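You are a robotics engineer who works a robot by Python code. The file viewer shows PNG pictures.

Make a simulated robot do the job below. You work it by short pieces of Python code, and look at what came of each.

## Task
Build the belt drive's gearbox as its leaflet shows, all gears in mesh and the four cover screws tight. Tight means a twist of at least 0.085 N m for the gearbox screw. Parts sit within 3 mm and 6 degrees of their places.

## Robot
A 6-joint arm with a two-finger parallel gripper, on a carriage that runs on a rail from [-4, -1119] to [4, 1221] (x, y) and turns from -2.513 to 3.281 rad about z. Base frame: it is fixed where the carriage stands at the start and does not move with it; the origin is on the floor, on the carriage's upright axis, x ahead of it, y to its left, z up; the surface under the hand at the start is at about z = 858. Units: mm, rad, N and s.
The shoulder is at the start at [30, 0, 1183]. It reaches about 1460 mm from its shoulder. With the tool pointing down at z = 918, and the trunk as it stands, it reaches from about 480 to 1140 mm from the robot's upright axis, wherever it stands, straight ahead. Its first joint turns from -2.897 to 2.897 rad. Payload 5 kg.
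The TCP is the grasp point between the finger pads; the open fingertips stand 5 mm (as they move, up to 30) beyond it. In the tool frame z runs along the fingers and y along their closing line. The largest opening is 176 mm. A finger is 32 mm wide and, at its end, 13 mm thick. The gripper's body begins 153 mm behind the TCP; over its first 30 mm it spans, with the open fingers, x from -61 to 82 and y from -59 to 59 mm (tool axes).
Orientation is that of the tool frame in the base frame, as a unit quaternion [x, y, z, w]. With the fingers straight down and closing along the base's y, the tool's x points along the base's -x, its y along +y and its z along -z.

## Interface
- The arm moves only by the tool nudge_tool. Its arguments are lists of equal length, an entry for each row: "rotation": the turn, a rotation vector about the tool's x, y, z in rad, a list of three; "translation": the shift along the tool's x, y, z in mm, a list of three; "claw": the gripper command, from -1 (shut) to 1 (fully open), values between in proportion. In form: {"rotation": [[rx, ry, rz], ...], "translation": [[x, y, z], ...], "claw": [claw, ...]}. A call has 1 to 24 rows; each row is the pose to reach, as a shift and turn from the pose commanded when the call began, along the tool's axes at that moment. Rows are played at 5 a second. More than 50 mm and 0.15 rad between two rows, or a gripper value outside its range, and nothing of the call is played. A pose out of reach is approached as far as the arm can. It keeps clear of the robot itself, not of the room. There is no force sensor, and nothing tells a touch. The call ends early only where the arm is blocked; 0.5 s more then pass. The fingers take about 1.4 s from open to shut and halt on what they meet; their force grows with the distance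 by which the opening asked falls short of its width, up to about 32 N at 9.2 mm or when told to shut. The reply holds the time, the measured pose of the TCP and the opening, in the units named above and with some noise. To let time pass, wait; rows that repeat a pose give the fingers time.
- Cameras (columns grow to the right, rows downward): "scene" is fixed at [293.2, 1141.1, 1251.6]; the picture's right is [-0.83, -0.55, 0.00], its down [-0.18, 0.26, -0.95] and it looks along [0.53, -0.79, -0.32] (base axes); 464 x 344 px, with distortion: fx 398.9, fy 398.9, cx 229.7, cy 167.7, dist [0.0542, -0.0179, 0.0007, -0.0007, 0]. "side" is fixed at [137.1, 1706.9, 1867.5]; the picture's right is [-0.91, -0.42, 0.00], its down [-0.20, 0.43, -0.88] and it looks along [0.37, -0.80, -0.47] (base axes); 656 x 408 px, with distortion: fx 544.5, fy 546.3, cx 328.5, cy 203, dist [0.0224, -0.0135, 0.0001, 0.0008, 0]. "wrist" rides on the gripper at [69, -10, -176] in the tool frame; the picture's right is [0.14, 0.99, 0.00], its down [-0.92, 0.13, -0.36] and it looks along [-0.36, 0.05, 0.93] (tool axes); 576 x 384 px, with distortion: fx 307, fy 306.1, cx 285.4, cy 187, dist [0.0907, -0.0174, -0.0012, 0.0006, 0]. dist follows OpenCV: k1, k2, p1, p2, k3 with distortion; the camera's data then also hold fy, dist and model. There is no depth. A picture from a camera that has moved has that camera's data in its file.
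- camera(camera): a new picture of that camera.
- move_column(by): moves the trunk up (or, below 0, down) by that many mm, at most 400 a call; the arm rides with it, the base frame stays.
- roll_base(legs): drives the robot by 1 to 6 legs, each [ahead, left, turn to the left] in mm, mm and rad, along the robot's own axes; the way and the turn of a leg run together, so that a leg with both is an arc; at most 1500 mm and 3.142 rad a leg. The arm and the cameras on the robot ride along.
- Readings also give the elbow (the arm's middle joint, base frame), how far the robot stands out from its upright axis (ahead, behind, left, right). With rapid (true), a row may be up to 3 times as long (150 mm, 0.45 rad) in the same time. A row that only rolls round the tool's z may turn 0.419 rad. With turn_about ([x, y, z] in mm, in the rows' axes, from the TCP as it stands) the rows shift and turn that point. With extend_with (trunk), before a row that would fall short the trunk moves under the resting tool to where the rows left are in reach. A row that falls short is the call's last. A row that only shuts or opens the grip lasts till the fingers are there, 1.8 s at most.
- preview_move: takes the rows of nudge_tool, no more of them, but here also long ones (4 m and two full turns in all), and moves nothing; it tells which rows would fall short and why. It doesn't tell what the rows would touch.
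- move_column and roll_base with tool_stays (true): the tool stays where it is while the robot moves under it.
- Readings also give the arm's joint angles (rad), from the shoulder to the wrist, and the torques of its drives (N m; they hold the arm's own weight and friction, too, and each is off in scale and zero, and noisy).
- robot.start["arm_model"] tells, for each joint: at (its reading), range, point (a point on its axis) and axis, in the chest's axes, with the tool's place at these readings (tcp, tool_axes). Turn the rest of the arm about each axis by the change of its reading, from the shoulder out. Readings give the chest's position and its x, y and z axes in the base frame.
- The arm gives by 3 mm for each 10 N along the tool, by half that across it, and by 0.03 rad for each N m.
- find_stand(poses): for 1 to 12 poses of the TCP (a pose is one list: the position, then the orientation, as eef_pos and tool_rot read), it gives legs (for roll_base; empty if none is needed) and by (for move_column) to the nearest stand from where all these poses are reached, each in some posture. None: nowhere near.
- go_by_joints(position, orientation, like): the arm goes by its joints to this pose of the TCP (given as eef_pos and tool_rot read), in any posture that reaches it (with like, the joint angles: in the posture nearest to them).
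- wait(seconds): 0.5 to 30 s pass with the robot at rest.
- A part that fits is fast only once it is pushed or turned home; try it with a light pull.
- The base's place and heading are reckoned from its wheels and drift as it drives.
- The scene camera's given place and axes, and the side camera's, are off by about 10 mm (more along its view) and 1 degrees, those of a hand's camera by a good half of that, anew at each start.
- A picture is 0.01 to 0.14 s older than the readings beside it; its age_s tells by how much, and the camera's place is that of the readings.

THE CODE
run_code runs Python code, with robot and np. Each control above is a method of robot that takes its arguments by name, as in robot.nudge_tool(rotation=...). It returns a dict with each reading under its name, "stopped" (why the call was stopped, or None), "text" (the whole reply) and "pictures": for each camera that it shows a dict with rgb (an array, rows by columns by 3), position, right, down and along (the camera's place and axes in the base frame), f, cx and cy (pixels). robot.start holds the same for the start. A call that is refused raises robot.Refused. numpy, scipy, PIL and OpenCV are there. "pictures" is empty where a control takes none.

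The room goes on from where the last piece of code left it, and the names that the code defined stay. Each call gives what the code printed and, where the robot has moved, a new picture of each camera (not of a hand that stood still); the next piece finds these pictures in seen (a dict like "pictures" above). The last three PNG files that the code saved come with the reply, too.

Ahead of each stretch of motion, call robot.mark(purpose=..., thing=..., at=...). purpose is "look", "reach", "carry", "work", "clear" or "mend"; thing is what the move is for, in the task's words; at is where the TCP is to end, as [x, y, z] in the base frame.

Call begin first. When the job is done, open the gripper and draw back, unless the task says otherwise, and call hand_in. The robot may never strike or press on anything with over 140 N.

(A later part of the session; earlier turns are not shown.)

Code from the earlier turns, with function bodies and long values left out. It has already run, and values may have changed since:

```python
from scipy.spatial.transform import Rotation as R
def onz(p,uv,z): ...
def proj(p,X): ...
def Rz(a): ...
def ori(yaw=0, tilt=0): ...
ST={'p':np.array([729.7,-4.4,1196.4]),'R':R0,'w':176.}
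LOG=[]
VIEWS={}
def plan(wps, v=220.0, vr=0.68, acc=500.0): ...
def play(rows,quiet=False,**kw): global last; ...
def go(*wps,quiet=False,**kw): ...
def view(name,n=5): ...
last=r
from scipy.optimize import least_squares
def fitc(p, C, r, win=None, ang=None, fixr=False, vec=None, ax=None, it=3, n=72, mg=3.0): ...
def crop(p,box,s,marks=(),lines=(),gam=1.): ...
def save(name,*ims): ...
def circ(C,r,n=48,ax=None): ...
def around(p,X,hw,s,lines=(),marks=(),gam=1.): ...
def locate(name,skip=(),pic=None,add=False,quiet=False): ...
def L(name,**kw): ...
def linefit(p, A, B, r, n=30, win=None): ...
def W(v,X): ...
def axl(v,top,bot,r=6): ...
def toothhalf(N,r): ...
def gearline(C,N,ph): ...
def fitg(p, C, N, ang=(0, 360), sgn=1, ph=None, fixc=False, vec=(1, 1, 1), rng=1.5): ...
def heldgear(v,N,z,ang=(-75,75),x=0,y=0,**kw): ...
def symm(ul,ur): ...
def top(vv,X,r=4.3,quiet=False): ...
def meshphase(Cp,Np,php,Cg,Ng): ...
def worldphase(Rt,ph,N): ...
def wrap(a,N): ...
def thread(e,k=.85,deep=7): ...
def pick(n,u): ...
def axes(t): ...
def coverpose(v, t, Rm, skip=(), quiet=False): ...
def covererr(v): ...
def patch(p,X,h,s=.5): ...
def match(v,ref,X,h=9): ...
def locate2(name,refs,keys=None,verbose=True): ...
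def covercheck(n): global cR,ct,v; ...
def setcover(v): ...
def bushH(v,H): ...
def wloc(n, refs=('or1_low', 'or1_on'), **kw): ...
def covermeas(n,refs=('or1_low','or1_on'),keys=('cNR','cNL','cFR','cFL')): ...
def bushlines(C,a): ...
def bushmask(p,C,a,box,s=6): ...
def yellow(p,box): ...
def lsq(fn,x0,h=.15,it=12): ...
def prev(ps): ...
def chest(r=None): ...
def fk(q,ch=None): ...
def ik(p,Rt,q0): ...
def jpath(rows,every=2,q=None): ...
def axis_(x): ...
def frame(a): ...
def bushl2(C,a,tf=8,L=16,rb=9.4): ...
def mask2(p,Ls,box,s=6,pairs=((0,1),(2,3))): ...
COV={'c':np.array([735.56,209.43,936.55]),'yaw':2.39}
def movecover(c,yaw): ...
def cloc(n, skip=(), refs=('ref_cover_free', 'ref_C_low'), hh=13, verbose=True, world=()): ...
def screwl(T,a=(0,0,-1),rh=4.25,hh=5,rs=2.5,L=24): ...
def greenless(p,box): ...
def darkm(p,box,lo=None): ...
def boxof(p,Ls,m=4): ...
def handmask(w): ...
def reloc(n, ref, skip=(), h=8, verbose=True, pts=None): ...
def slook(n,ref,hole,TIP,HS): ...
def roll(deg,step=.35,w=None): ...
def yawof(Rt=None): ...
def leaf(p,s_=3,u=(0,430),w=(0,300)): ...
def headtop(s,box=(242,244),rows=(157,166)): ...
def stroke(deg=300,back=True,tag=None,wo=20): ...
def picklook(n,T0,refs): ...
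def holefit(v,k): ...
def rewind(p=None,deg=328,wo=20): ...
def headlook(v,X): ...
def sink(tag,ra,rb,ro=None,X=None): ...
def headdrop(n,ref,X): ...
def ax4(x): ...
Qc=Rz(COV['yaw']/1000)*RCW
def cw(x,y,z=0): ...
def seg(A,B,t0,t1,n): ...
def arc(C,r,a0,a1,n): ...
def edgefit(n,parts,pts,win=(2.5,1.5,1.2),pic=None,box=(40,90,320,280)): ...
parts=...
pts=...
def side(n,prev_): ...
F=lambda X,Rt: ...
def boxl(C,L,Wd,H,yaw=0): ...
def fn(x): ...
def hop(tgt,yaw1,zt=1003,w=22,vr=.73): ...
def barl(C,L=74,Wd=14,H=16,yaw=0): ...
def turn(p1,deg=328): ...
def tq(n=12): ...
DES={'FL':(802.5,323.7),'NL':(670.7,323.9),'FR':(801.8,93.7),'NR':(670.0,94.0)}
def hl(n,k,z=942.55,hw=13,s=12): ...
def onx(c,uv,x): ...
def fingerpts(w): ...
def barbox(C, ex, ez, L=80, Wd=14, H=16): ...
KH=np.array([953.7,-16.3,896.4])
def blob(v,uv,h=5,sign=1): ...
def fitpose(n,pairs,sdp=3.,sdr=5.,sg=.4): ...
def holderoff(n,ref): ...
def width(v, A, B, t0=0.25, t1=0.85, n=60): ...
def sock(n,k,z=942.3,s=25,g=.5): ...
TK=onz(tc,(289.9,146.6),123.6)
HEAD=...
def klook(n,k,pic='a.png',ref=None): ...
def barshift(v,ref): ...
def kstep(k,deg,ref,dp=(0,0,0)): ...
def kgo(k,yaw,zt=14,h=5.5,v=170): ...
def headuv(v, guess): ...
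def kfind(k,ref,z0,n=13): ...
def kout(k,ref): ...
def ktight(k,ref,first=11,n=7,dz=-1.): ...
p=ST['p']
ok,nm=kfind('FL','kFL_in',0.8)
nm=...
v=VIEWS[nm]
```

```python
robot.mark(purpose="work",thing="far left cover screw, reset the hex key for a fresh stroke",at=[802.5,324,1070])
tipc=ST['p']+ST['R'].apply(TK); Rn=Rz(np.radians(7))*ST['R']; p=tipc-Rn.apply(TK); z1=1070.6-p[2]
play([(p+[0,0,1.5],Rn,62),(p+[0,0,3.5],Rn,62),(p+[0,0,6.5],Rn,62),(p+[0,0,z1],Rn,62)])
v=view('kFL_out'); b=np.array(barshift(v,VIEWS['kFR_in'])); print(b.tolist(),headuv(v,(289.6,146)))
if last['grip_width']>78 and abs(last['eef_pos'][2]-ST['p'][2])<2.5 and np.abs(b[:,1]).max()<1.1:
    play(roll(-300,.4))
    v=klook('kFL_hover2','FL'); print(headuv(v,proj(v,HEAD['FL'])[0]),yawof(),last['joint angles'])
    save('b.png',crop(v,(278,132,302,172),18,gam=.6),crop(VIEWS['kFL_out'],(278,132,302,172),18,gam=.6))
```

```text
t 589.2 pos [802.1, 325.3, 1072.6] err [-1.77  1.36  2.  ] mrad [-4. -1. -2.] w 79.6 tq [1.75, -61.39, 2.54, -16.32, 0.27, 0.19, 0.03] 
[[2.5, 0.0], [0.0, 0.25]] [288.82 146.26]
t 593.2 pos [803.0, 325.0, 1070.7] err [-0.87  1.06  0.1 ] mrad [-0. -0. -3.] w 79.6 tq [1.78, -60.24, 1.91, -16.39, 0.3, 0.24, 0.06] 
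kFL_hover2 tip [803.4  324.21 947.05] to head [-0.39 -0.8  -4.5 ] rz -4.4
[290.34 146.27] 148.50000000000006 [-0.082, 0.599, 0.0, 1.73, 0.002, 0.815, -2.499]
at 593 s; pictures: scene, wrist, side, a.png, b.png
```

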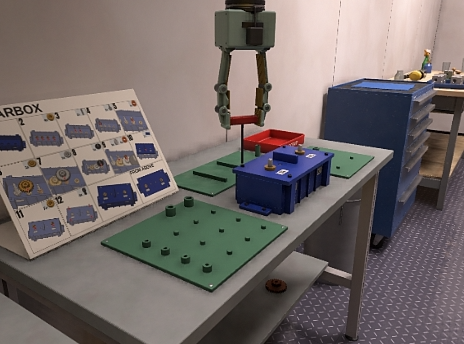

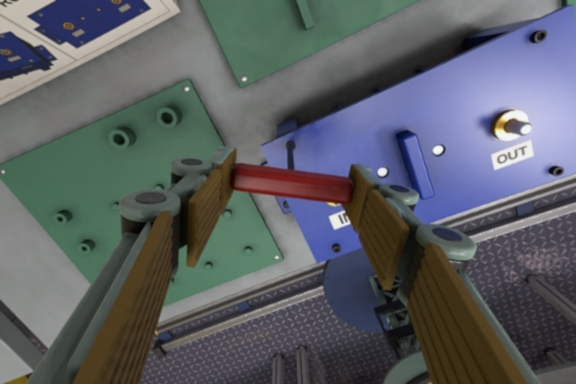

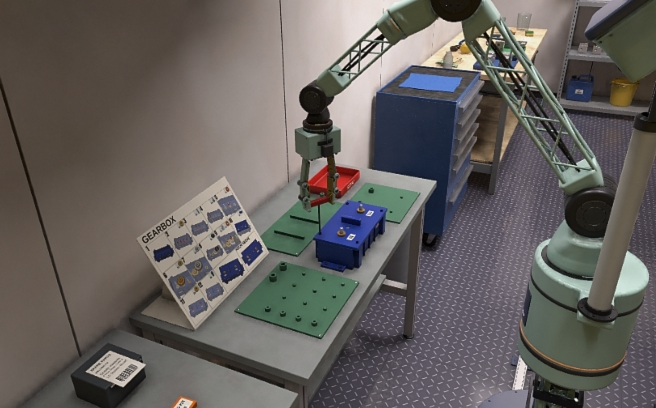

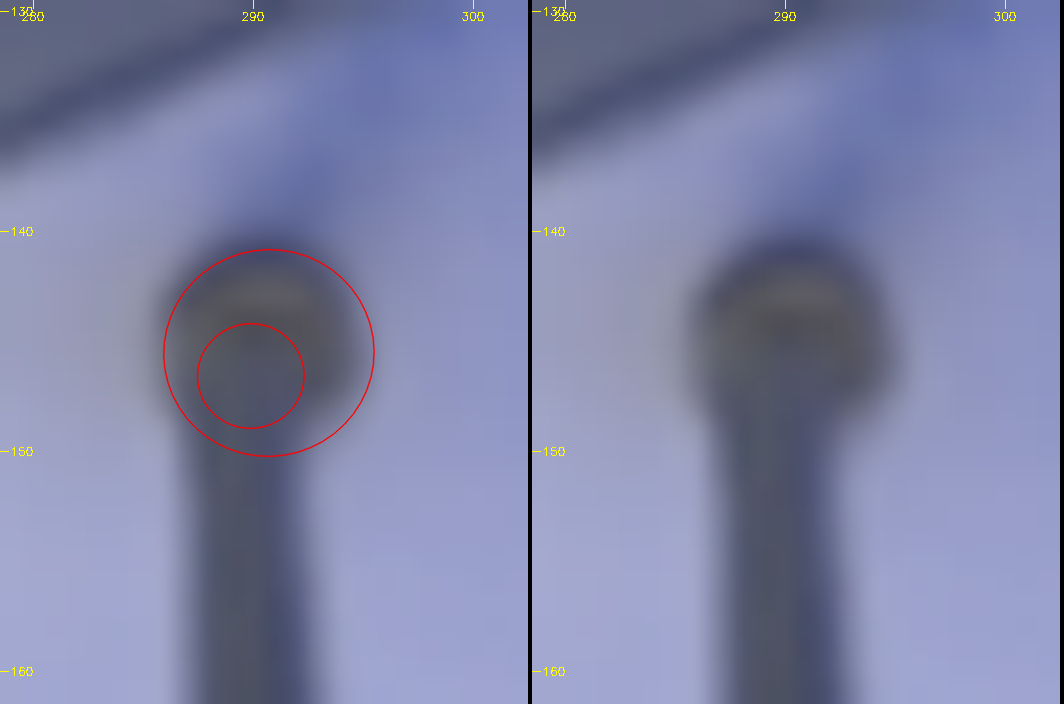

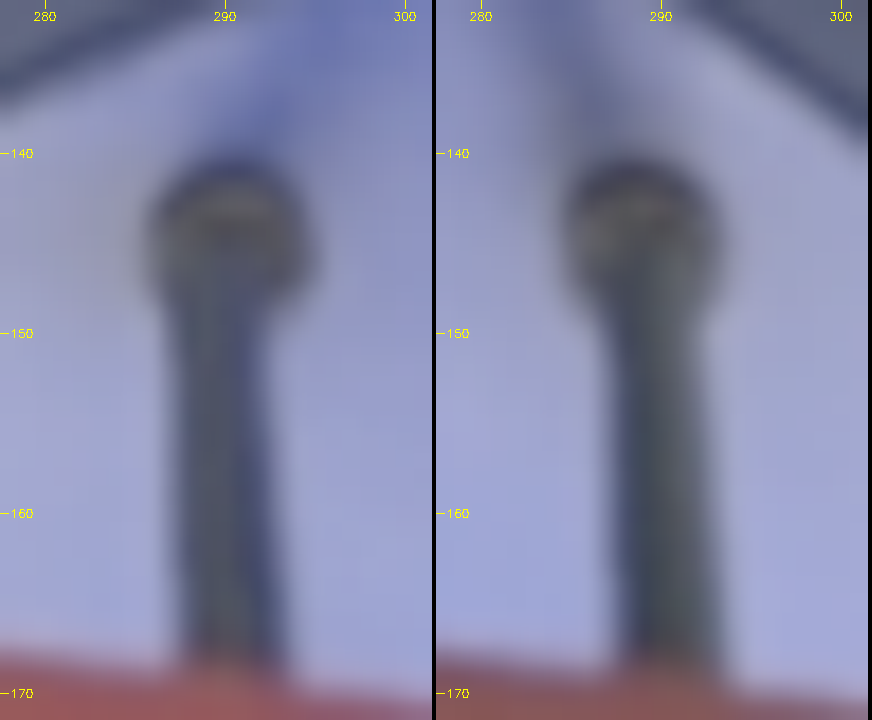

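```python
TK=TK+[-.6,-.25,0]; HEAD['FL']=onz(v,(290.55,146.3),942.55); print(HEAD['FL'])
robot.mark(purpose="work",thing="hex key into the far left cover screw",at=[803,323,1062])
go(dict(p=ST['p']+[-.6,-.8,-2.8],R=ST['R'],v=15))
v=klook('kFL_low2','FL',ref='kFL_hover2'); print(headuv(v,(289.8,146.5)))
```

```text
[802.4  323.87 942.55]
t 593.6 pos [803.6, 323.9, 1068.9] err [0.33 0.76 1.1 ] mrad [ 2.  1. -5.] w 79.6 tq [2.11, -60.9, 2.3, -16.69, 0.46, 0.25, 0.01] 
kFL_low2 tip [802.1  324.09 944.99] to head [ 0.3  -0.22 -2.44] rz -3.3
[289.38 146.04]
at 594 s; pictures: scene, wrist, side, a.png
```

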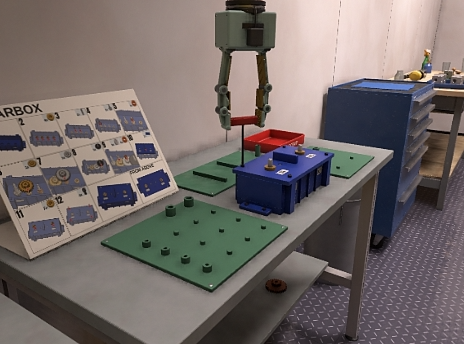

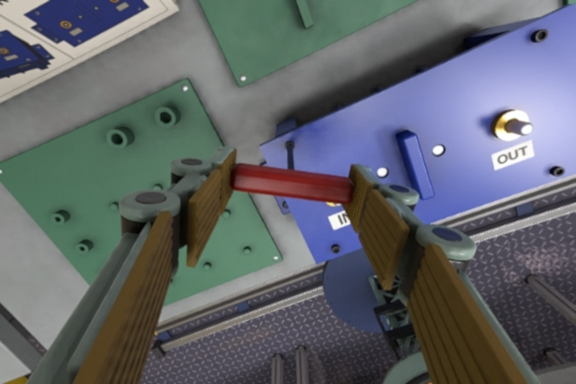

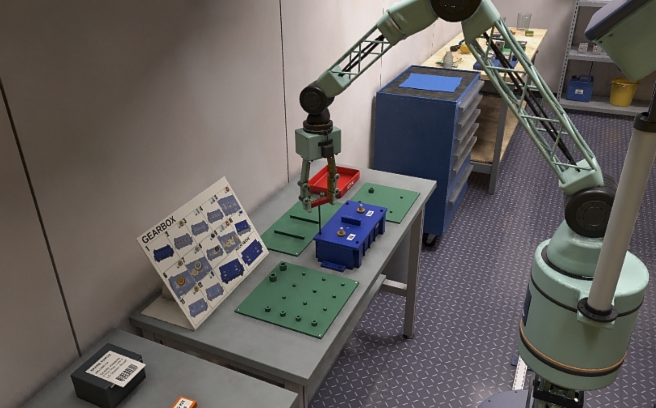

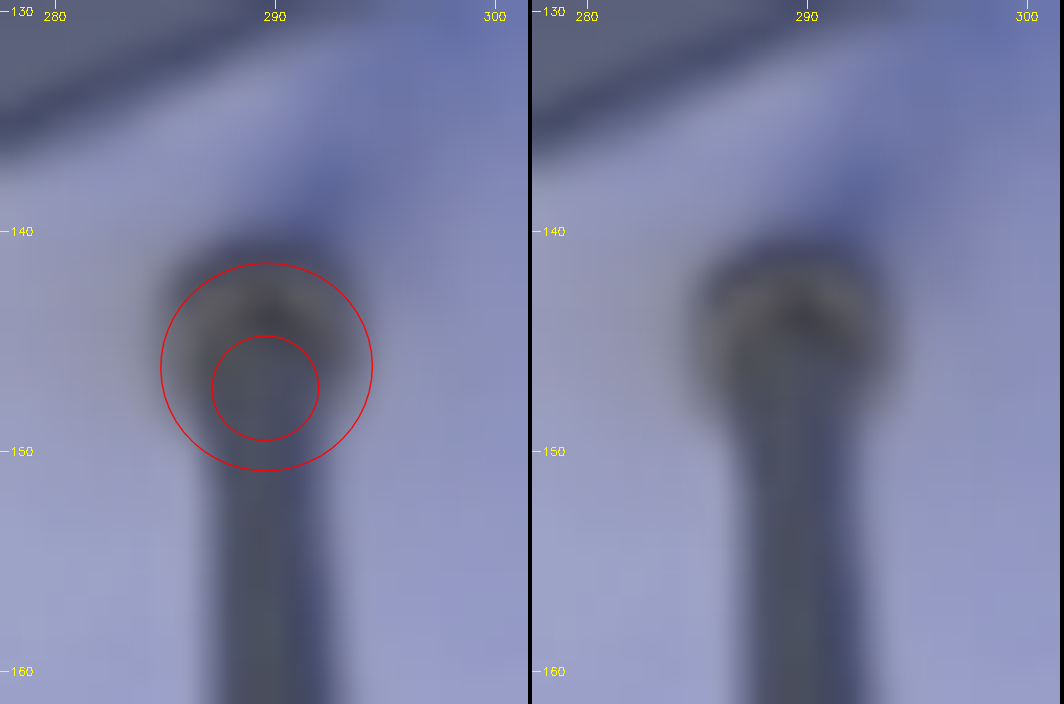

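```python
p=ST['p']
play([(p+[.1,-.2,-1.6],ST['R'],62),(p+[.1,-.2,-3.2],ST['R'],62),(p+[.1,-.2,-4.6],ST['R'],62),(p+[.1,-.2,-5.8],ST['R'],62)])
v=klook('kFL_in2','FL',ref='kFL_hover2'); print(headuv(v,(289.8,146.5)))
```

```text
t 594.6 pos [802.4, 323.9, 1063.6] err [-0.97  0.96  1.6 ] mrad [-1. -2.  5.] w 79.6 tq [1.53, -60.55, 2.01, -15.54, 0.34, 0.38, 0.08] 
kFL_in2 tip [802.49 323.71 940.14] to head [-0.09  0.15  2.41] rz -1.3
[289.36 147.76]
at 595 s; pictures: scene, wrist, side, a.png
```

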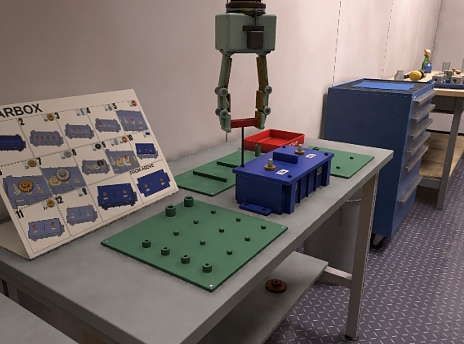

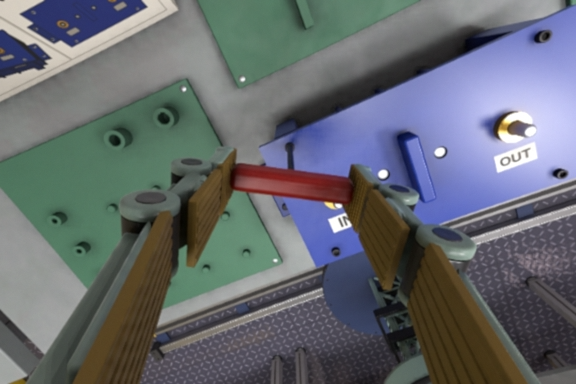

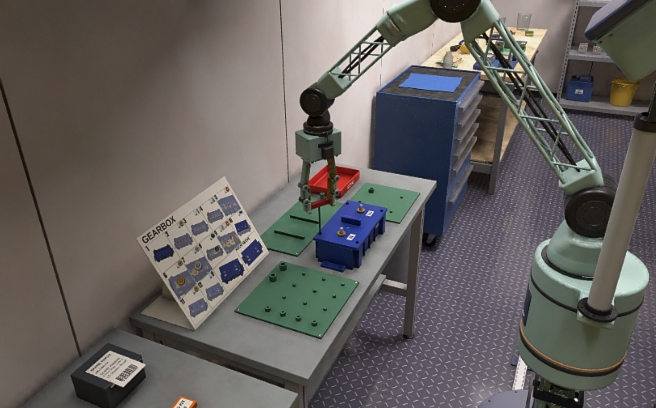

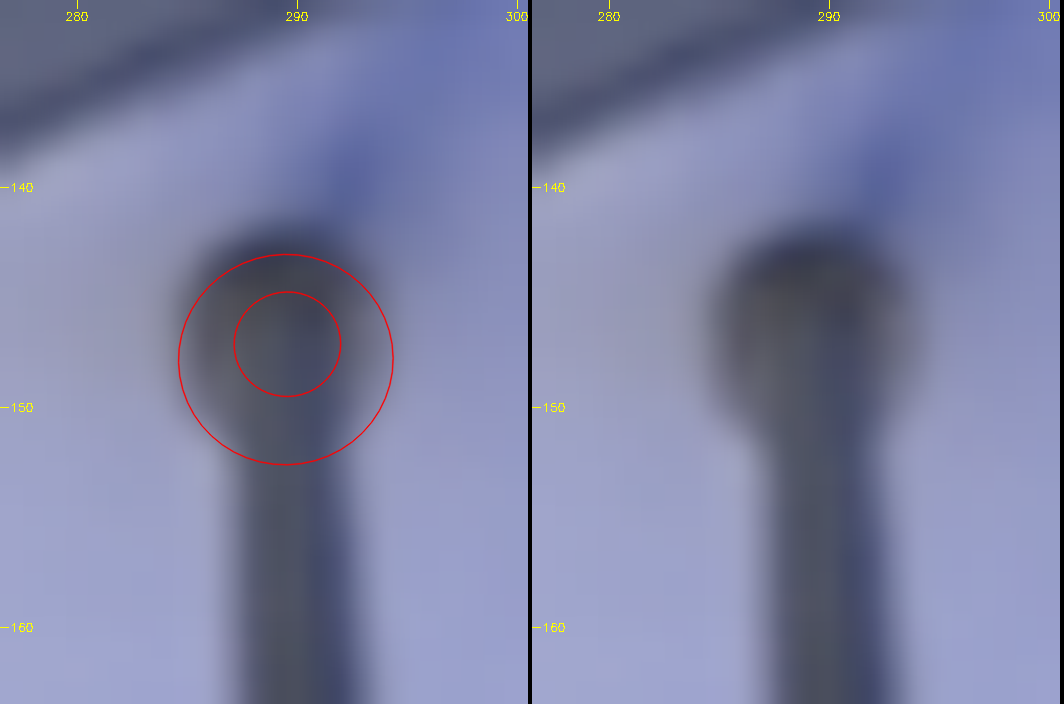

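```python
robot.mark(purpose="work",thing="far left cover screw, tighten",at=[803,323,1061])
nm='kFL_in2'; T=[]
for i in range(14):
    hot=len(T)>0 and T[-1]>.13
    z,rz,t7,nm=kstep('FL',3.5 if hot else 12,nm,dp=(0,0,-1.) if i==0 else (0,0,0 if hot else -.035)); T.append(t7)
    rr=(R.from_quat(last['tool_rot'])*ST['R'].inv()).as_rotvec()[2]*1000
    if (t7>.33 and rr>9) or rr>25 or (len(T)>3 and min(T[-4:])>.15) or z>-1.2: break
v=VIEWS[nm]; print(headuv(v,(289.5,147.5)),last['joint angles']); save('a.png',crop(v,(278,132,302,172),18,gam=.6))
```

```text
kFL_t17 yaw 136.5 tip-head [ 0.12  0.05 -2.84] read z 1063.5 rz 8.6 3.0 tq2,4,7 -56.33 -13.84 -0.15 w 79.6 bar [[-0.5, 0.0], [-2.0, 0.0]]
kFL_t18 yaw 124.5 tip-head [ 0.14  0.03 -2.7 ] read z 1063.5 rz 0.6 -0.7 tq2,4,7 -59.72 -13.47 -0.07 w 79.6 bar [[-0.5, 0.0], [-2.25, 0.0]]
kFL_t19 yaw 112.5 tip-head [ 0.29  0.1  -2.81] read z 1062.9 rz 1.7 -1.2 tq2,4,7 -56.89 -12.95 -0.05 w 79.6 bar [[-0.75, 0.0], [-2.5, 0.0]]
kFL_t20 yaw 100.5 tip-head [ 0.4   0.04 -2.68] read z 1062.8 rz 8.6 0.9 tq2,4,7 -57.58 -12.08 -0.16 w 79.6 bar [[-0.75, 0.0], [-2.5, 0.0]]
kFL_t21 yaw 88.5 tip-head [ 0.59  0.14 -2.52] read z 1064.0 rz 0.5 0.7 tq2,4,7 -52.74 -10.56 -0.03 w 79.6 bar [[-0.5, 0.0], [-2.25, 0.0]]
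kFL_t22 yaw 76.5 tip-head [ 0.33  0.17 -2.63] read z 1062.2 rz 3.9 0.2 tq2,4,7 -55.33 -12.59 -0.04 w 79.6 bar [[-0.75, 0.0], [-2.5, 0.0]]
kFL_t23 yaw 64.5 tip-head [ 0.28  0.   -2.65] read z 1062.1 rz 2.6 -1.3 tq2,4,7 -56.35 -12.01 -0.33 w 79.6 bar [[-1.0, 0.0], [-2.25, 0.0]]
kFL_t24 yaw 52.5 tip-head [-0.12 -0.33 -2.75] read z 1062.6 rz 0.9 3.8 tq2,4,7 -55.37 -12.65 0.14 w 79.6 bar [[-1.0, 0.0], [-2.5, -0.25]]
kFL_t25 yaw 49.0 tip-head [-0.15 -0.3  -2.74] read z 1062.6 rz -1.9 0.5 tq2,4,7 -53.69 -13.43 0.03 w 79.6 bar [[-0.75, 0.0], [-2.25, 0.0]]
kFL_t26 yaw 37.0 tip-head [-0.25 -0.16 -2.75] read z 1062.5 rz -1.0 -1.0 tq2,4,7 -57.39 -11.01 -0.02 w 79.6 bar [[-1.0, -0.5], [-2.0, -0.25]]
kFL_t27 yaw 25.0 tip-head [-0.34 -0.07 -2.77] read z 1062.7 rz -0.8 1.2 tq2,4,7 -56.78 -11.01 0.11 w 79.6 bar [[-1.25, -0.75], [-2.0, -0.5]]
kFL_t28 yaw 13.0 tip-head [-0.36  0.12 -2.91] read z 1062.7 rz -3.2 1.5 tq2,4,7 -57.67 -12.35 0.58 w 79.6 bar [[-0.5, -1.0], [-2.0, -0.5]]
kFL_t29 yaw 9.5 tip-head [-0.4   0.18 -2.97] read z 1062.7 rz -1.9 -1.7 tq2,4,7 -58.61 -14.4 0.15 w 79.6 bar [[-0.75, -1.0], [-2.0, -0.5]]
kFL_t30 yaw 6.0 tip-head [-0.38  0.26 -2.95] read z 1063.9 rz -0.7 -0.7 tq2,4,7 -56.16 -12.46 -0.36 w 79.6 bar [[-0.5, -1.0], [-1.75, -0.5]]
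[289.14 148.43] [-0.084, 0.602, 0.0, 1.744, -0.007, 0.794, -0.007]
at 605 s; pictures: scene, wrist, side, a.png
```

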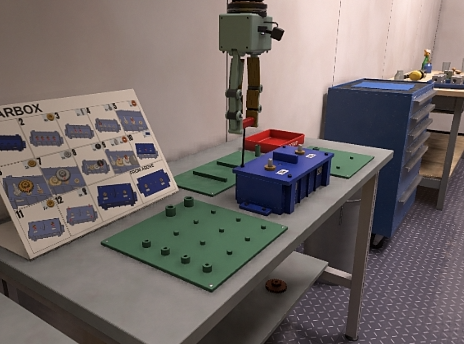

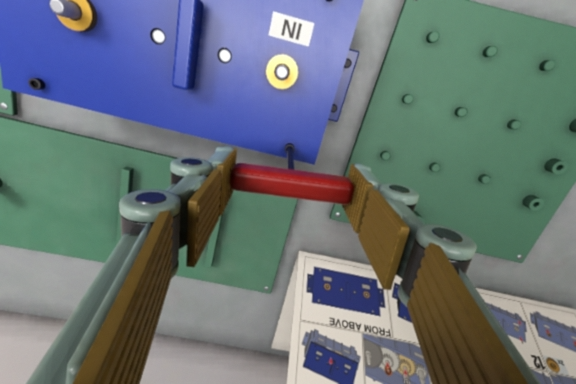

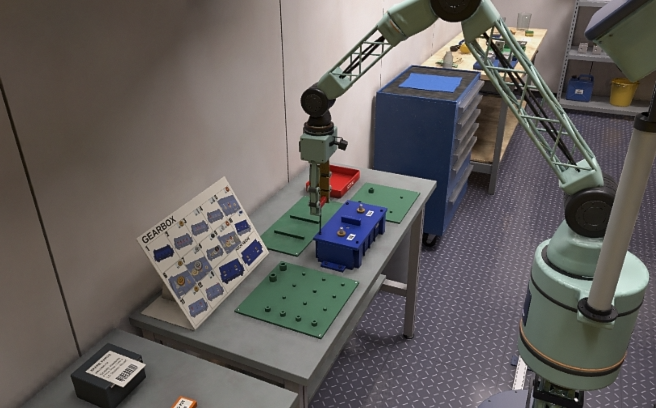

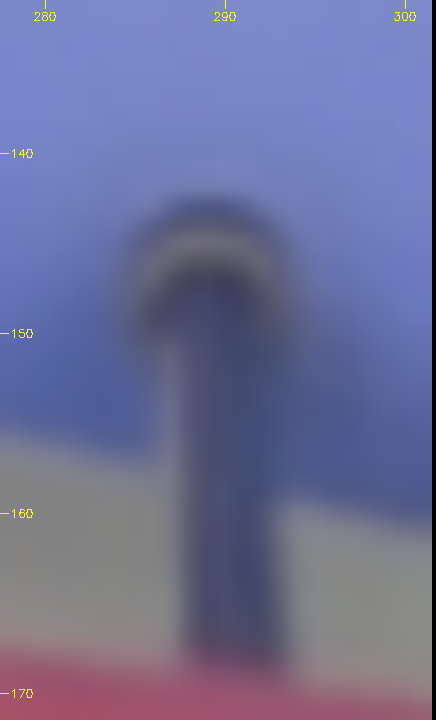

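```python
for i,(s,r) in list(enumerate(LOG)):
    if 215<r['time_s']<262 or (abs(s['p'][1]-324)<3 and s['p'][0]>790 and r['time_s']<460):
        e=np.array(r['eef_pos'])-s['p']; a=(R.from_quat(r['tool_rot'])*s['R'].inv()).as_rotvec()*1000
        print(i,round(r['time_s']),s['p'].round(1),round(yawof(s['R'])),'w',s['w'],r['grip_width'],'e',e.round(1),'rz',round(a[2]),'tq',np.round(np.array(r['joint torques'])[[1,3,6]],2))
for n in VIEWS:
    if n.startswith('sc1') or n.startswith('FL'):
        v=VIEWS[n]; print(n,round(v['read']['time_s']),round(yawof(v['cmd']['R'])),v['read']['grip_width'],v.get('tp'))
```

```text
122 216 [720.8 497.7 904.6] 75 w 18 18.0 e [-1.5 -0.9 -0.4] rz 1 tq [-61.92 -10.28   0.05]
123 216 [720.8 497.7 904.6] 75 w 0 9.7 e [-1.4 -0.9 -0.6] rz 1 tq [-63.02 -10.85   0.13]
124 219 [801.7 324.6 996.8] 160 w 0.0 9.7 e [ 2.  -0.7  0.5] rz 1 tq [-62.04 -14.43   0.04]
125 220 [799.8 323.6 987.5] 160 w 0.0 9.7 e [ 0.4 -0.7  0.7] rz 1 tq [-63.46 -13.05   0.12]
126 221 [800.  323.8 980.6] 160 w 0.0 9.7 e [-0.6 -2.   0.3] rz 1 tq [-63.93 -13.51   0.03]
127 222 [801.2 324.6 971.1] 160 w 0.0 9.7 e [ 0.3 -1.2  1.2] rz 1 tq [-62.34 -12.78   0.02]
128 222 [801.2 324.2 969.1] 160 w 0 9.7 e [ 0.2 -0.9  3.1] rz 1 tq [-59.38 -10.19   0.11]
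129 224 [801.2 324.2 969.1] 70 w 0 9.7 e [2.2 0.3 2.2] rz -2 tq [-60.94  -8.86  -0.58]
130 227 [801.2 324.2 969.1] -155 w 0 8.1 e [ 1.3 -0.6  2.1] rz 3 tq [-59.7  -10.31   0.07]
131 227 [801.2 324.2 973.7] -155 w 0 8.1 e [ 1.3 -0.5 -2.4] rz 5 tq [-70.81 -15.5    0.  ]
132 228 [801.2 324.2 971.5] -155 w 20 19.4 e [ 1.4 -0.5 -0. ] rz 5 tq [-63.22 -13.34  -0.01]
133 229 [801.2 324.2 969. ] -155 w 20 19.4 e [-0.6 -1.4  0. ] rz 5 tq [-64.41 -13.    -0.13]
134 233 [801.2 324.2 969. ] 145 w 20 19.4 e [-1.  -1.7  1.3] rz 3 tq [-64.37 -12.59   0.17]
135 233 [801.2 324.2 969. ] 145 w 0 9.8 e [ 0.5 -0.1  0.5] rz 3 tq [-64.86 -12.15   0.07]
136 237 [801.2 324.2 969. ] -155 w 0 9.8 e [-0.  -0.1 -0.3] rz -1 tq [-67.13 -14.13  -0.24]
137 238 [801.2 324.2 969. ] -155 w 20 20.4 e [ 0.3 -1.2  0.3] rz -1 tq [-63.96 -13.16  -0.16]
138 242 [801.2 324.2 969. ] 145 w 20 20.4 e [-0.7  0.5  0.4] rz 3 tq [-64.12 -13.01   0.12]
139 243 [801.2 324.2 969. ] 145 w 0 9.7 e [-0.5  0.7  0.2] rz 3 tq [-64.73 -12.97   0.07]
140 247 [801.2 324.2 969. ] -159 w 0 9.7 e [-0.2 -0.6 -1.5] rz -7 tq [-67.11 -13.32  -0.49]
141 247 [801.2 324.2 969. ] -159 w 20 20.5 e [ 0.1 -0.6  0.7] rz 0 tq [-65.06 -13.12  -0.01]
142 252 [801.2 324.2 969. ] 169 w 20 20.5 e [ 0.3 -1.6 -0.4] rz 6 tq [-64.62 -12.77   0.15]
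143 252 [801.2 324.2 969. ] 169 w 0 9.4 e [ 0.3 -1.4 -0.5] rz -2 tq [-64.23 -13.17   0.01]
144 256 [801.2 324.2 969. ] -159 w 0 9.4 e [-0.1 -1.4 -0.8] rz -3 tq [-69.76 -14.41  -0.11]
145 257 [801.2 324.2 969. ] -159 w 22 21.5 e [ 0.5 -0.3  1.3] rz 0 tq [-63.96 -13.07   0.05]
223 449 [801.2 324.2 968.7] 167 w 22.0 22.3 e [ 0.7 -1.2  0.7] rz 4 tq [-64.08 -12.33   0.02]
224 450 [801.2 324.5 968.7] 167 w 0 8.8 e [ 0.7 -1.2  0.9] rz 4 tq [-64.46 -12.84   0.1 ]
225 454 [801.2 324.5 968.7] -161 w 0 8.4 e [ 0.6 -1.2  0.5] rz -4 tq [-63.92 -12.23  -0.08]
226 455 [801.2 324.5 968.7] -161 w 22 21.7 e [ 0.4  0.4 -0.2] rz -4 tq [-64.05 -13.77  -0.04]
sc1_down 215 75 24.0 [720.13 494.06 901.11]
sc1_held 216 75 9.7 [719.91 496.04 904.46]
sc1_low 219 160 9.7 [803.85 324.29 996.  ]
sc1_near 220 160 9.7 [801.37 322.97 987.62]
sc1_in 221 160 9.7 [800.66 322.54 981.17]
sc1_in2 222 160 9.7 [801.97 323.87 972.16]
sc1_in3 222 160 9.7 [801.89 323.77 972.07]
sc1_t1 224 70 9.7 [802.72 323.21 971.35]
sc1_t1w 224 70 9.7 [802.06 323.46 972.62]
sc1_t2 227 -155 8.1 [802.73 323.6  971.68]
sc1_pull 227 -155 8.1 [803.15 323.69 972.22]
sc1_o2 233 145 19.4 [801.27 323.77 969.35]
sc1_s2_a 233 145 9.8 [801.83 324.42 969.36]
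sc1_s2_b 237 -155 9.8 [801.84 323.27 968.62]
sc1_o3 242 145 20.4 [802.17 324.   968.95]
sc1_s3_a 243 145 9.7 [802.36 324.21 968.79]
sc1_s3_b 247 -159 9.7 [802.02 323.81 968.67]
sc1_s4_a 252 169 9.4 [802.29 323.67 968.8 ]
sc1_s4_b 256 -159 9.4 [801.07 323.04 968.05]
FL_o 449 167 22.3 [802.34 323.13 968.39]
FL_a 450 167 8.8 [802.79 323.74 968.8 ]
FL_b 454 -161 8.4 [802.66 323.77 968.55]
FL_free 455 -161 21.7 None
FL6_o 516 167 22.4 [802.01 324.41 967.56]
at 605 s; pictures: none, as the robot has not moved
```

```python
print(COV, Qc.as_rotvec())
for n in ['key2_low','key2_low2','key2_in','key2_in2','key2_free']:
    v=VIEWS[n]; print(n,{k:proj(v,np.r_[DES[k],942.55])[0].round(1).tolist() for k in('FL','FR','NL')})
save('a.png',crop(VIEWS['key2_free'],(12,50,52,80),14,gam=.7),crop(VIEWS['key2_free'],(0,140,40,170),14,gam=.7))
save('b.png',crop(VIEWS['key2_in2'],(14,55,54,85),14,gam=.7),crop(VIEWS['key2_low'],(28,92,68,122),14,gam=.7))
save('c.png',crop(VIEWS['key2_free'],(0,40,120,230),5,gam=.7),crop(VIEWS['key2_low'],(0,80,120,270),5,gam=.7))
```

```text
{'c': array([736.1 , 208.53, 936.55]), 'yaw': 5.5} [0. 0. 0.]
key2_low {'FL': [45.8, 105.0], 'FR': [43.7, 208.5], 'NL': [-122.5, 107.8]}
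key2_low2 {'FL': [41.3, 96.9], 'FR': [35.2, 196.4], 'NL': [-132.2, 97.1]}
key2_in {'FL': [37.6, 92.6], 'FR': [29.4, 193.5], 'NL': [-136.9, 92.5]}
key2_in2 {'FL': [30.6, 66.6], 'FR': [15.7, 157.0], 'NL': [-152.1, 61.2]}
key2_free {'FL': [25.7, 61.8], 'FR': [9.9, 152.2], 'NL': [-162.7, 54.0]}
at 605 s; pictures: a.png, b.png, c.png
```

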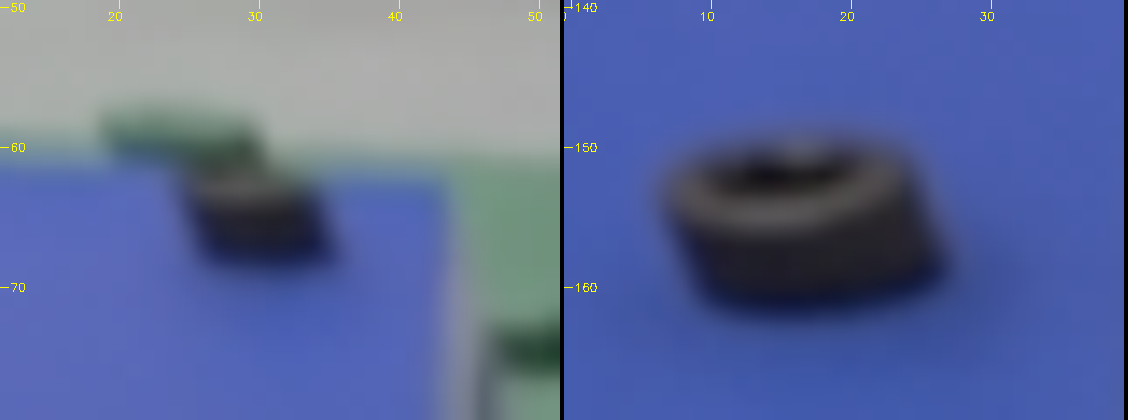

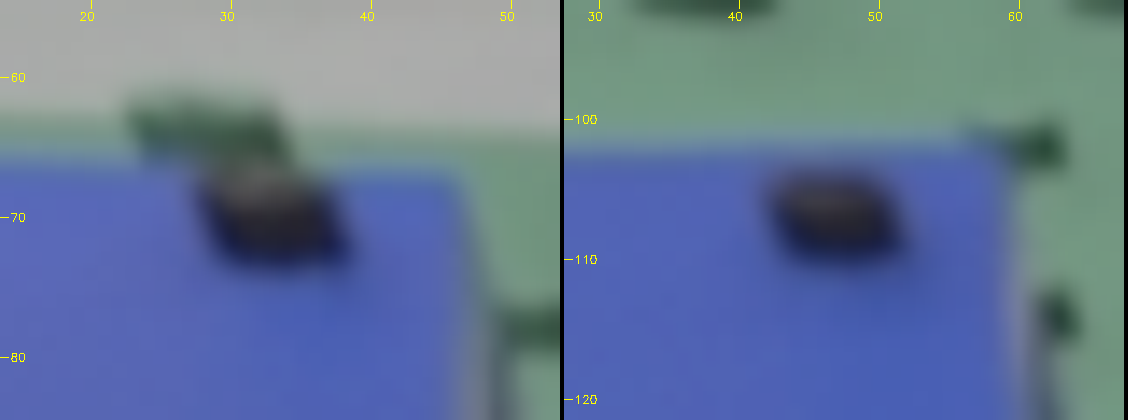

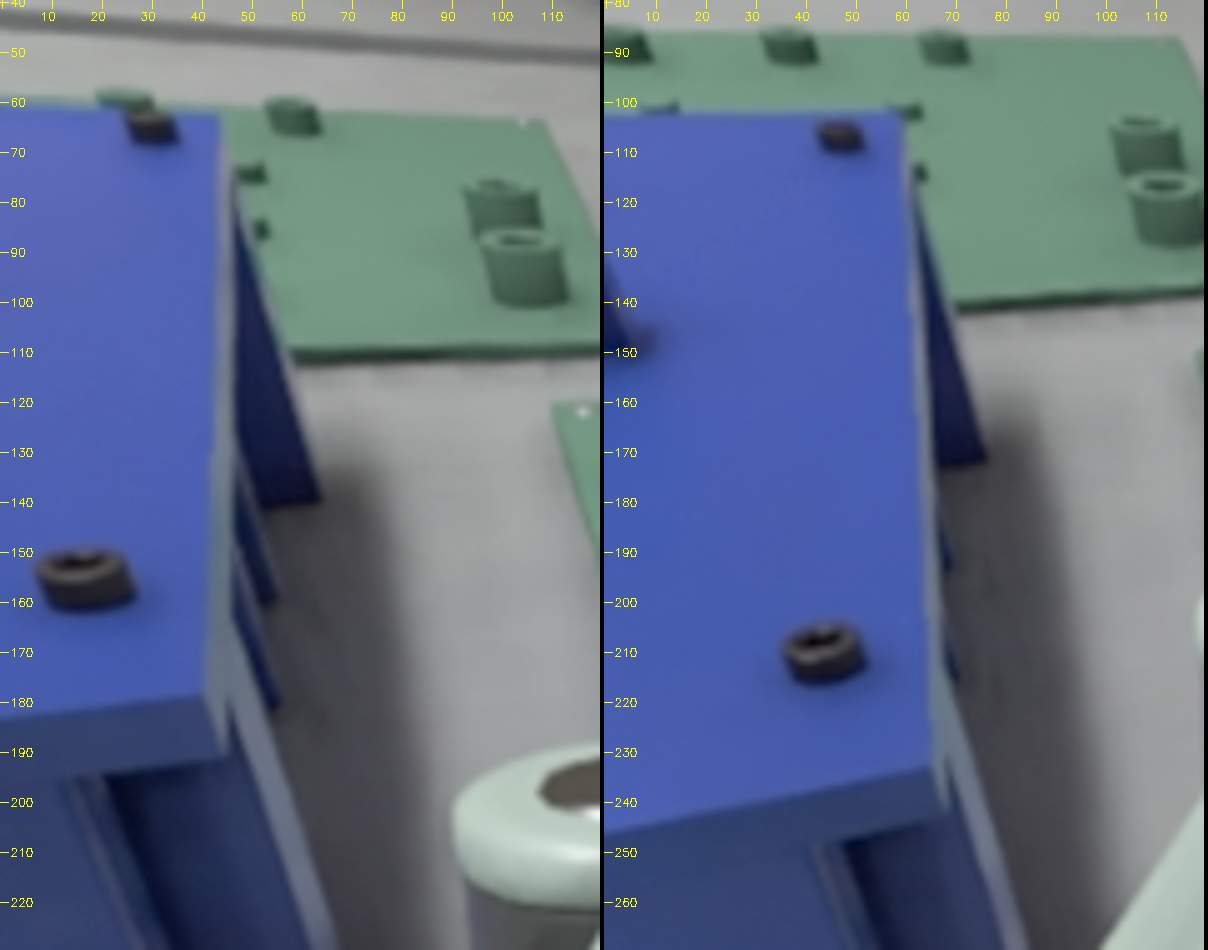

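```python
print([ (p[0][0].round(1).tolist(),p[0][-1].round(1).tolist()) for p in parts]); print(pts)
from scipy.ndimage import gaussian_filter
from scipy.spatial import ConvexHull
def silh(v,C,z0,z1,box,ss=8,sig=.75,r=4.8):
    Pn=np.vstack([proj(v,circ(np.r_[C,z1-.3],r)),proj(v,circ(np.r_[C,z1],r-.4)),proj(v,circ(np.r_[C,z0],r))]); Hh=ConvexHull(Pn)
    x0,y0,x1,y1=box; yy,xx=np.mgrid[0:(y1-y0)*ss,0:(x1-x0)*ss]; U=np.stack([x0+(xx+.5)/ss-.5,y0+(yy+.5)/ss-.5],-1)
    dist=(U@Hh.equations[:,:2].T+Hh.equations[:,2]).max(-1); M=np.clip(.5-dist*ss,0,1)
    return gaussian_filter(M,sig*ss).reshape(y1-y0,ss,x1-x0,ss).mean((1,3))
def headfit(n,k,guess,hw=(10,7),ymin=None):
    v=VIEWS[n]; u=np.round(guess).astype(int); box=(max(0,u[0]-hw[0]),u[1]-hw[1] if ymin is None else ymin,u[0]+hw[0],u[1]+hw[1]); I=v['f32'][box[1]:box[3],box[0]:box[2]]; D=I[...,2]-.55*I[...,0]-.45*I[...,1]*0
    C0=np.array(DES[k]); l=C0-v['position'][:2]; l/=np.linalg.norm(l); t=np.array([-l[1],l[0]]); yy,xx=np.mgrid[0:D.shape[0],0:D.shape[1]]
    def fn(x,ret=False):
        M=silh(v,C0+t*x[0],936.55+x[1],942.55+x[2],box,sig=x[3]); A=np.stack([1-M,(1-M)*xx,(1-M)*yy,(1-M)*yy**2,M,M*yy],-1).reshape(-1,6); c=np.linalg.lstsq(A,D.ravel(),rcond=None)[0]; return A@c-D.ravel()
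    r=least_squares(fn,[0,0,0,.7],x_scale=[1,1,1,.3],diff_step=None,bounds=([-8,-6,-6,.3],[8,6,6,1.5])); print(n,k,'side',r.x[0].round(2),'bottom',r.x[1].round(2),'top',r.x[2].round(2),'height',(6+r.x[2]-r.x[1]).round(2),'blur',r.x[3].round(2),'rms',np.sqrt(np.mean(r.fun**2)).round(1))
v=VIEWS['key2_low']
headfit('key2_low','FL',(47,107),ymin=103); headfit('key2_low','FR',(44.5,210.5),(13,10))
save('a.png',crop(v,(28,92,68,122),14,gam=.7,lines=[(proj(v,circ(np.r_[DES['FL'],z],4.8)),(255,0,0)) for z in(936.55,942.55)]+[(proj(v,np.array([cw(50,144.5),cw(78,144.5),cw(78,100)])),(255,255,0))]),crop(v,(30,200,72,245),10,gam=.7,lines=[(proj(v,circ(np.r_[DES['FR'],z],4.8)),(255,0,0)) for z in(936.55,942.55)]+[(proj(v,np.array([cw(50,-144.5),cw(78,-144.5),cw(78,-100)])),(255,255,0))]))
```

```text
[([809.1, 353.4, 936.6], [723.3, 353.2, 936.6]), ([668.7, 353.1, 936.6], [660.9, 353.1, 936.6]), ([813.8, 347.6, 936.6], [813.8, 330.3, 936.6]), ([813.9, 295.5, 936.6], [814.4, 78.5, 936.6]), ([791.0, 64.0, 936.6], [752.0, 63.9, 936.6]), ([713.0, 63.8, 936.6], [681.8, 63.7, 936.6]), ([657.8, 350.2, 936.6], [657.8, 341.5, 936.6]), ([658.1, 222.8, 936.6], [658.4, 78.1, 936.6]), ([747.4, 291.8, 944.6], [724.4, 291.8, 944.6]), ([749.5, 122.6, 944.6], [723.2, 122.6, 944.6]), ([810.6, 353.4, 926.6], [798.2, 353.4, 926.6]), ([669.8, 326.4, 936.6], [670.9, 320.3, 936.6])]
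[(array([813.76, 353.41, 936.55]), [54, 221.8]), (array([669.85, 323.26, 936.55]), [285.2, 222.3]), (array([735.9 , 299.8 , 944.55]), [203.6, 187.3]), (array([736.32, 127.35, 944.55]), [237.7, 124.3]), (array([658.44,  63.65, 936.55]), [296.2, 124.8]), (array([814.44,  64.01, 936.55]), [189.8, 109.2])]
key2_low FL side -0.51 bottom 0.35 top -0.02 height 5.63 blur 1.26 rms 3.2
key2_low FR side 0.35 bottom 1.31 top 1.04 height 5.74 blur 1.33 rms 3.9
at 605 s; pictures: a.png
```

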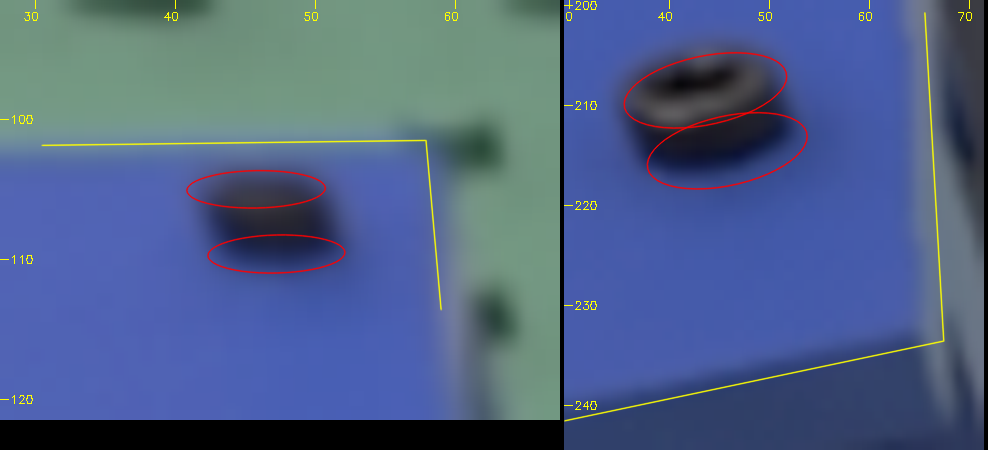

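```python
TK=TK+[-.4,-.1,0]
T=[];RR=[]
for i in range(16):
    hot=len(RR)>0 and (RR[-1]>7.5 or (T[-1]>.15 and RR[-1]>5))
    if last['joint angles'][6]>2.66: break
    z,rz,t7,nm=kstep('FL',3.5 if hot else 12,nm,dp=(0,0,0 if hot else -.035)); T.append(t7)
    rr=(R.from_quat(last['tool_rot'])*ST['R'].inv()).as_rotvec()[2]*1000; RR.append(rr)
    if (t7>.3 and rr>10) or rr>25 or (len(T)>3 and min(T[-4:])>.15 and min(RR[-4:])>7) or z>-1.2: break
v=VIEWS[nm]; print(headuv(v,(289.5,147.5)),last['joint angles']); save('a.png',crop(v,(278,132,302,172),18,gam=.6))
```

```text
kFL_t31 yaw -6.0 tip-head [ 0.04  0.3  -2.95] read z 1063.8 rz 1.8 2.7 tq2,4,7 -57.51 -14.0 0.05 w 79.6 bar [[-0.25, -0.75], [-0.75, -0.5]]
kFL_t32 yaw -18.0 tip-head [ 0.02  0.41 -2.94] read z 1062.1 rz 0.0 1.0 tq2,4,7 -55.38 -15.19 0.01 w 79.6 bar [[0.75, -0.5], [-1.25, -0.75]]
kFL_t33 yaw -30.0 tip-head [ 0.14  0.54 -3.07] read z 1062.1 rz 1.1 -2.2 tq2,4,7 -58.35 -14.05 -0.14 w 79.6 bar [[0.0, -0.5], [-1.25, -0.75]]
kFL_t34 yaw -42.0 tip-head [ 0.28  0.65 -3.14] read z 1062.1 rz 6.4 1.0 tq2,4,7 -57.74 -14.04 -0.09 w 79.6 bar [[0.5, -0.5], [-0.75, -0.5]]
kFL_t35 yaw -54.0 tip-head [ 0.35  0.73 -3.28] read z 1062.1 rz -3.9 -1.8 tq2,4,7 -55.7 -13.63 0.16 w 79.6 bar [[0.5, -0.5], [-0.5, -0.25]]
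kFL_t36 yaw -66.0 tip-head [ 0.55  0.76 -3.43] read z 1062.1 rz 10.7 4.2 tq2,4,7 -54.67 -12.8 0.11 w 79.6 bar [[1.25, -0.5], [-0.25, -0.25]]
kFL_t37 yaw -78.0 tip-head [ 0.77  0.84 -3.41] read z 1063.6 rz 11.4 11.6 tq2,4,7 -55.99 -11.39 0.18 w 79.6 bar [[1.25, -0.25], [-0.25, -0.25]]
kFL_t38 yaw -81.5 tip-head [ 0.88  0.95 -3.16] read z 1063.6 rz 8.0 8.9 tq2,4,7 -56.64 -11.84 0.33 w 79.6 bar [[1.0, -0.25], [0.0, -0.25]]
kFL_t39 yaw -85.0 tip-head [ 0.99  1.02 -3.07] read z 1063.6 rz 8.8 9.0 tq2,4,7 -56.32 -10.58 0.36 w 79.6 bar [[1.0, -0.25], [-0.5, -0.25]]
kFL_t40 yaw -88.5 tip-head [ 1.06  0.92 -3.26] read z 1062.9 rz 7.0 10.6 tq2,4,7 -59.95 -14.17 0.44 w 79.6 bar [[1.25, -0.25], [-0.25, -0.5]]
[289.34 148.52] [-0.087, 0.604, 0.0, 1.738, -0.009, 0.799, 1.635]
at 613 s; pictures: scene, wrist, side, a.png
```

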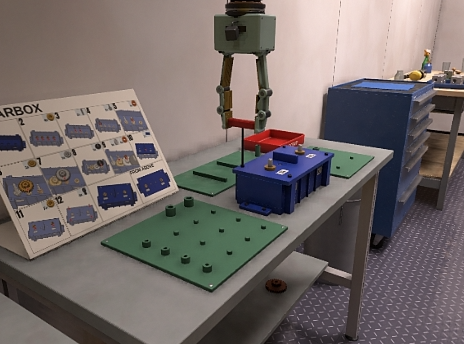

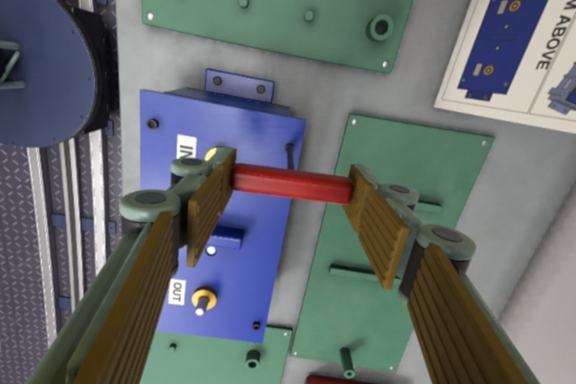

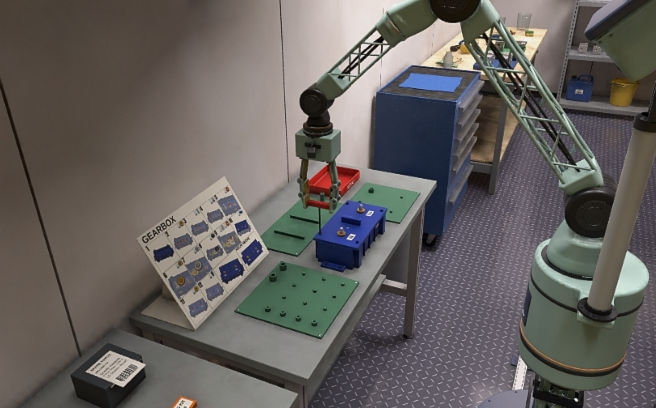

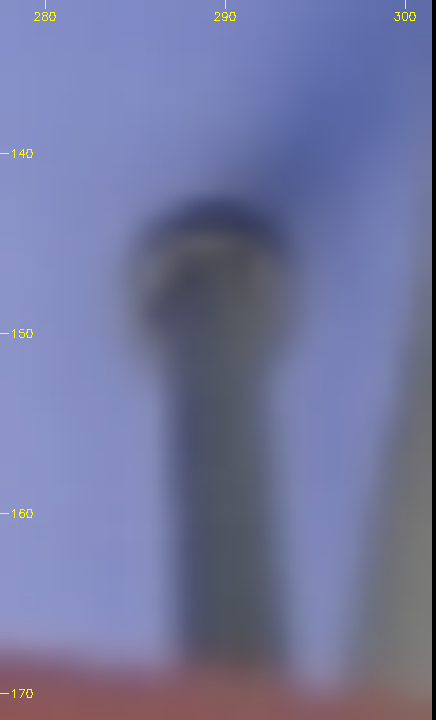

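```python
if kout('FL',nm):
    robot.mark(purpose="carry",thing="hex key, back to its holder",at=[954,-17,983])
    Rt=ori(-90); pt=KH+[0,0,5]-Rt.apply(TK)
    rows=plan([dict(p=ST['p']+[6,-4,18],R=ST['R'],r=14),dict(p=pt+[-6,14,48],R=Rt,r=36),dict(p=pt+[0,0,14],R=Rt,r=8,v=120),dict(p=pt,R=Rt,v=50)],v=190)
    print([ (p+q.apply(TK)).round(0).tolist() for p,q,w in rows])
    play(rows)
    v=L('kH_hover'); tip=v['tp']+v['tR']@TK; print('tip',tip,'to holder',KH-tip)
    f=fitc(v,KH,8.4,mg=2.,win=2.2,it=4); print(f['C'],f['r'],f['mad'],f['uv'],proj(v,tip))
    save('a.png',around(v,KH,(14,18),20,lines=[circ(KH,8.4),circ(KH,3.4),circ(tip,2.4)],gam=.7),around(v,KH,(14,18),20,gam=.7))
```

```text
t 613.6 pos [801.5, 324.7, 1073.1] err [ 0.01 -0.06  0.7 ] mrad [-3. -3. -4.] w 79.6 tq [2.18, -59.91, 2.84, -15.23, 0.37, -0.04, -0.05] 
[[1.25, -0.25], [-0.25, -0.5]]
[[807.0, 320.0, 961.0], [819.0, 294.0, 965.0], [834.0, 260.0, 964.0], [849.0, 226.0, 962.0], [864.0, 191.0, 960.0], [879.0, 157.0, 958.0], [894.0, 122.0, 956.0], [909.0, 88.0, 954.0], [924.0, 53.0, 952.0], [938.0, 19.0, 951.0], [948.0, -3.0, 942.0], [952.0, -13.0, 922.0], [954.0, -16.0, 910.0], [954.0, -16.0, 901.0]]
t 616.9 pos [951.5, -14.8, 1027.9] err [-1.67 -0.28  2.9 ] mrad [-4.  1. -3.] w 79.6 tq [1.35, -78.48, 2.52, -18.14, 0.43, 0.3, -0.01] 
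kH_hover loc {} 
  tool [ 951.59  -14.78 1027.31] tool-cmd [-1.59 -0.26  2.31] mrad [-3.1   1.51 -2.43] sd [0.62 0.62 0.62]
tip [951.92 -16.95 903.72] to holder [ 1.78  0.65 -7.32]
[954.14 -16.95 896.4 ] 8.15350760713575 0.1121578606016449 [291.5  146.08] [[289.41 147.53]]
at 617 s; pictures: scene, wrist, side, a.png
```

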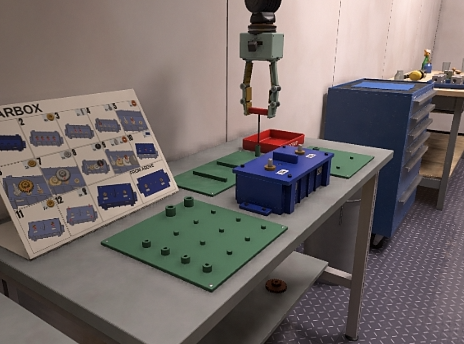

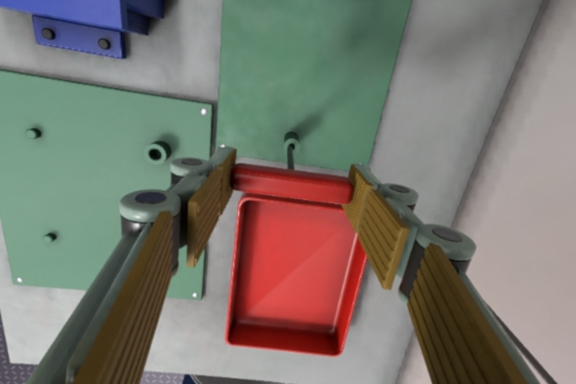

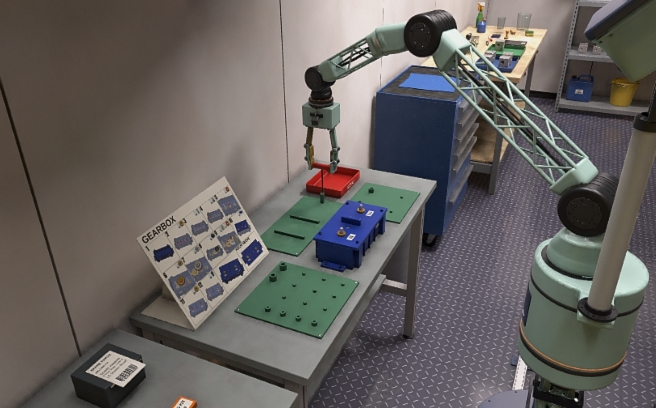

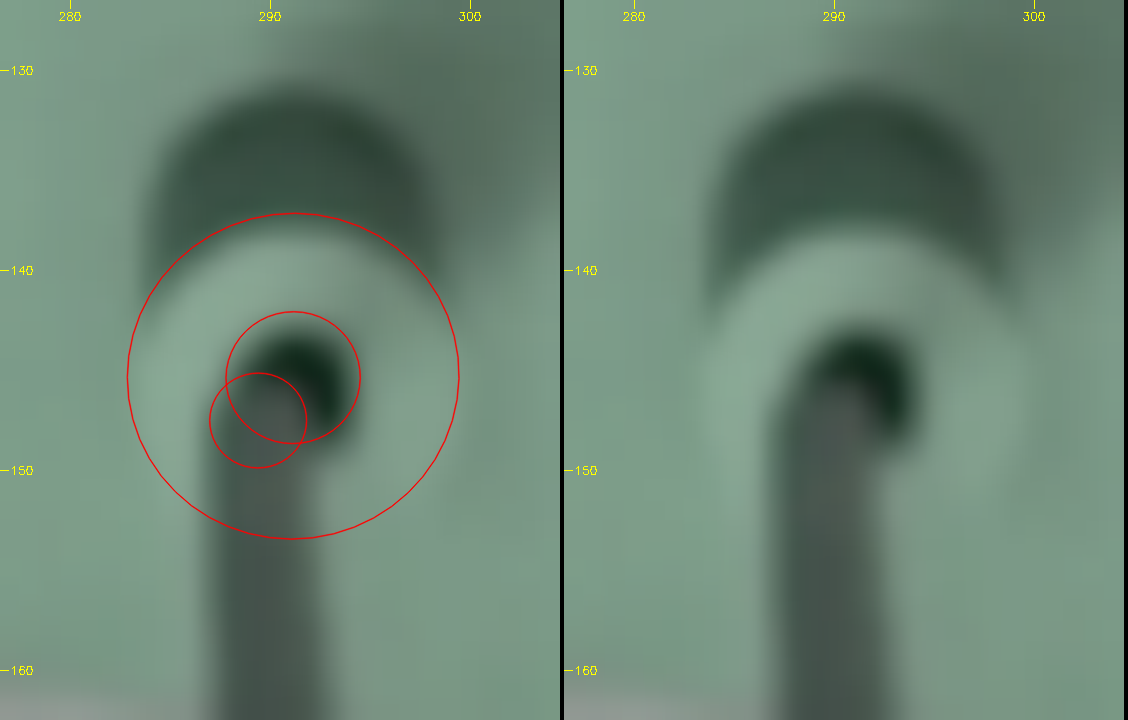

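```python
p=ST['p']
play([(p+[1.7,0,-2],ST['R'],62),(p+[1.8,0,-4.5],ST['R'],62),(p+[1.8,0,-7.5],ST['R'],62),(p+[1.8,0,-10.5],ST['R'],62)])
v=L('kH_in'); tip=v['tp']+v['tR']@TK
f=fitc(v,KH,8.4,mg=2.,win=2.2,it=4); print('tip',tip,'to holder',f['C']-tip)
save('a.png',around(v,KH,(14,18),20,gam=.7))
```

```text
t 618.1 pos [954.7, -14.8, 1016.8] err [-0.27 -0.28  2.3 ] mrad [-6.  3. -3.] w 79.6 tq [0.21, -78.25, 2.75, -19.17, 0.27, 0.11, 0.08] 
kH_in loc {} 
  tool [ 954.85  -14.05 1016.38] tool-cmd [-0.12  0.47  1.88] mrad [-5.01  3.67 -2.83] sd [0.62 0.62 0.62]
tip [954.92 -16.45 892.79] to holder [-0.5   0.    3.61]
at 618 s; pictures: scene, wrist, side, a.png
```

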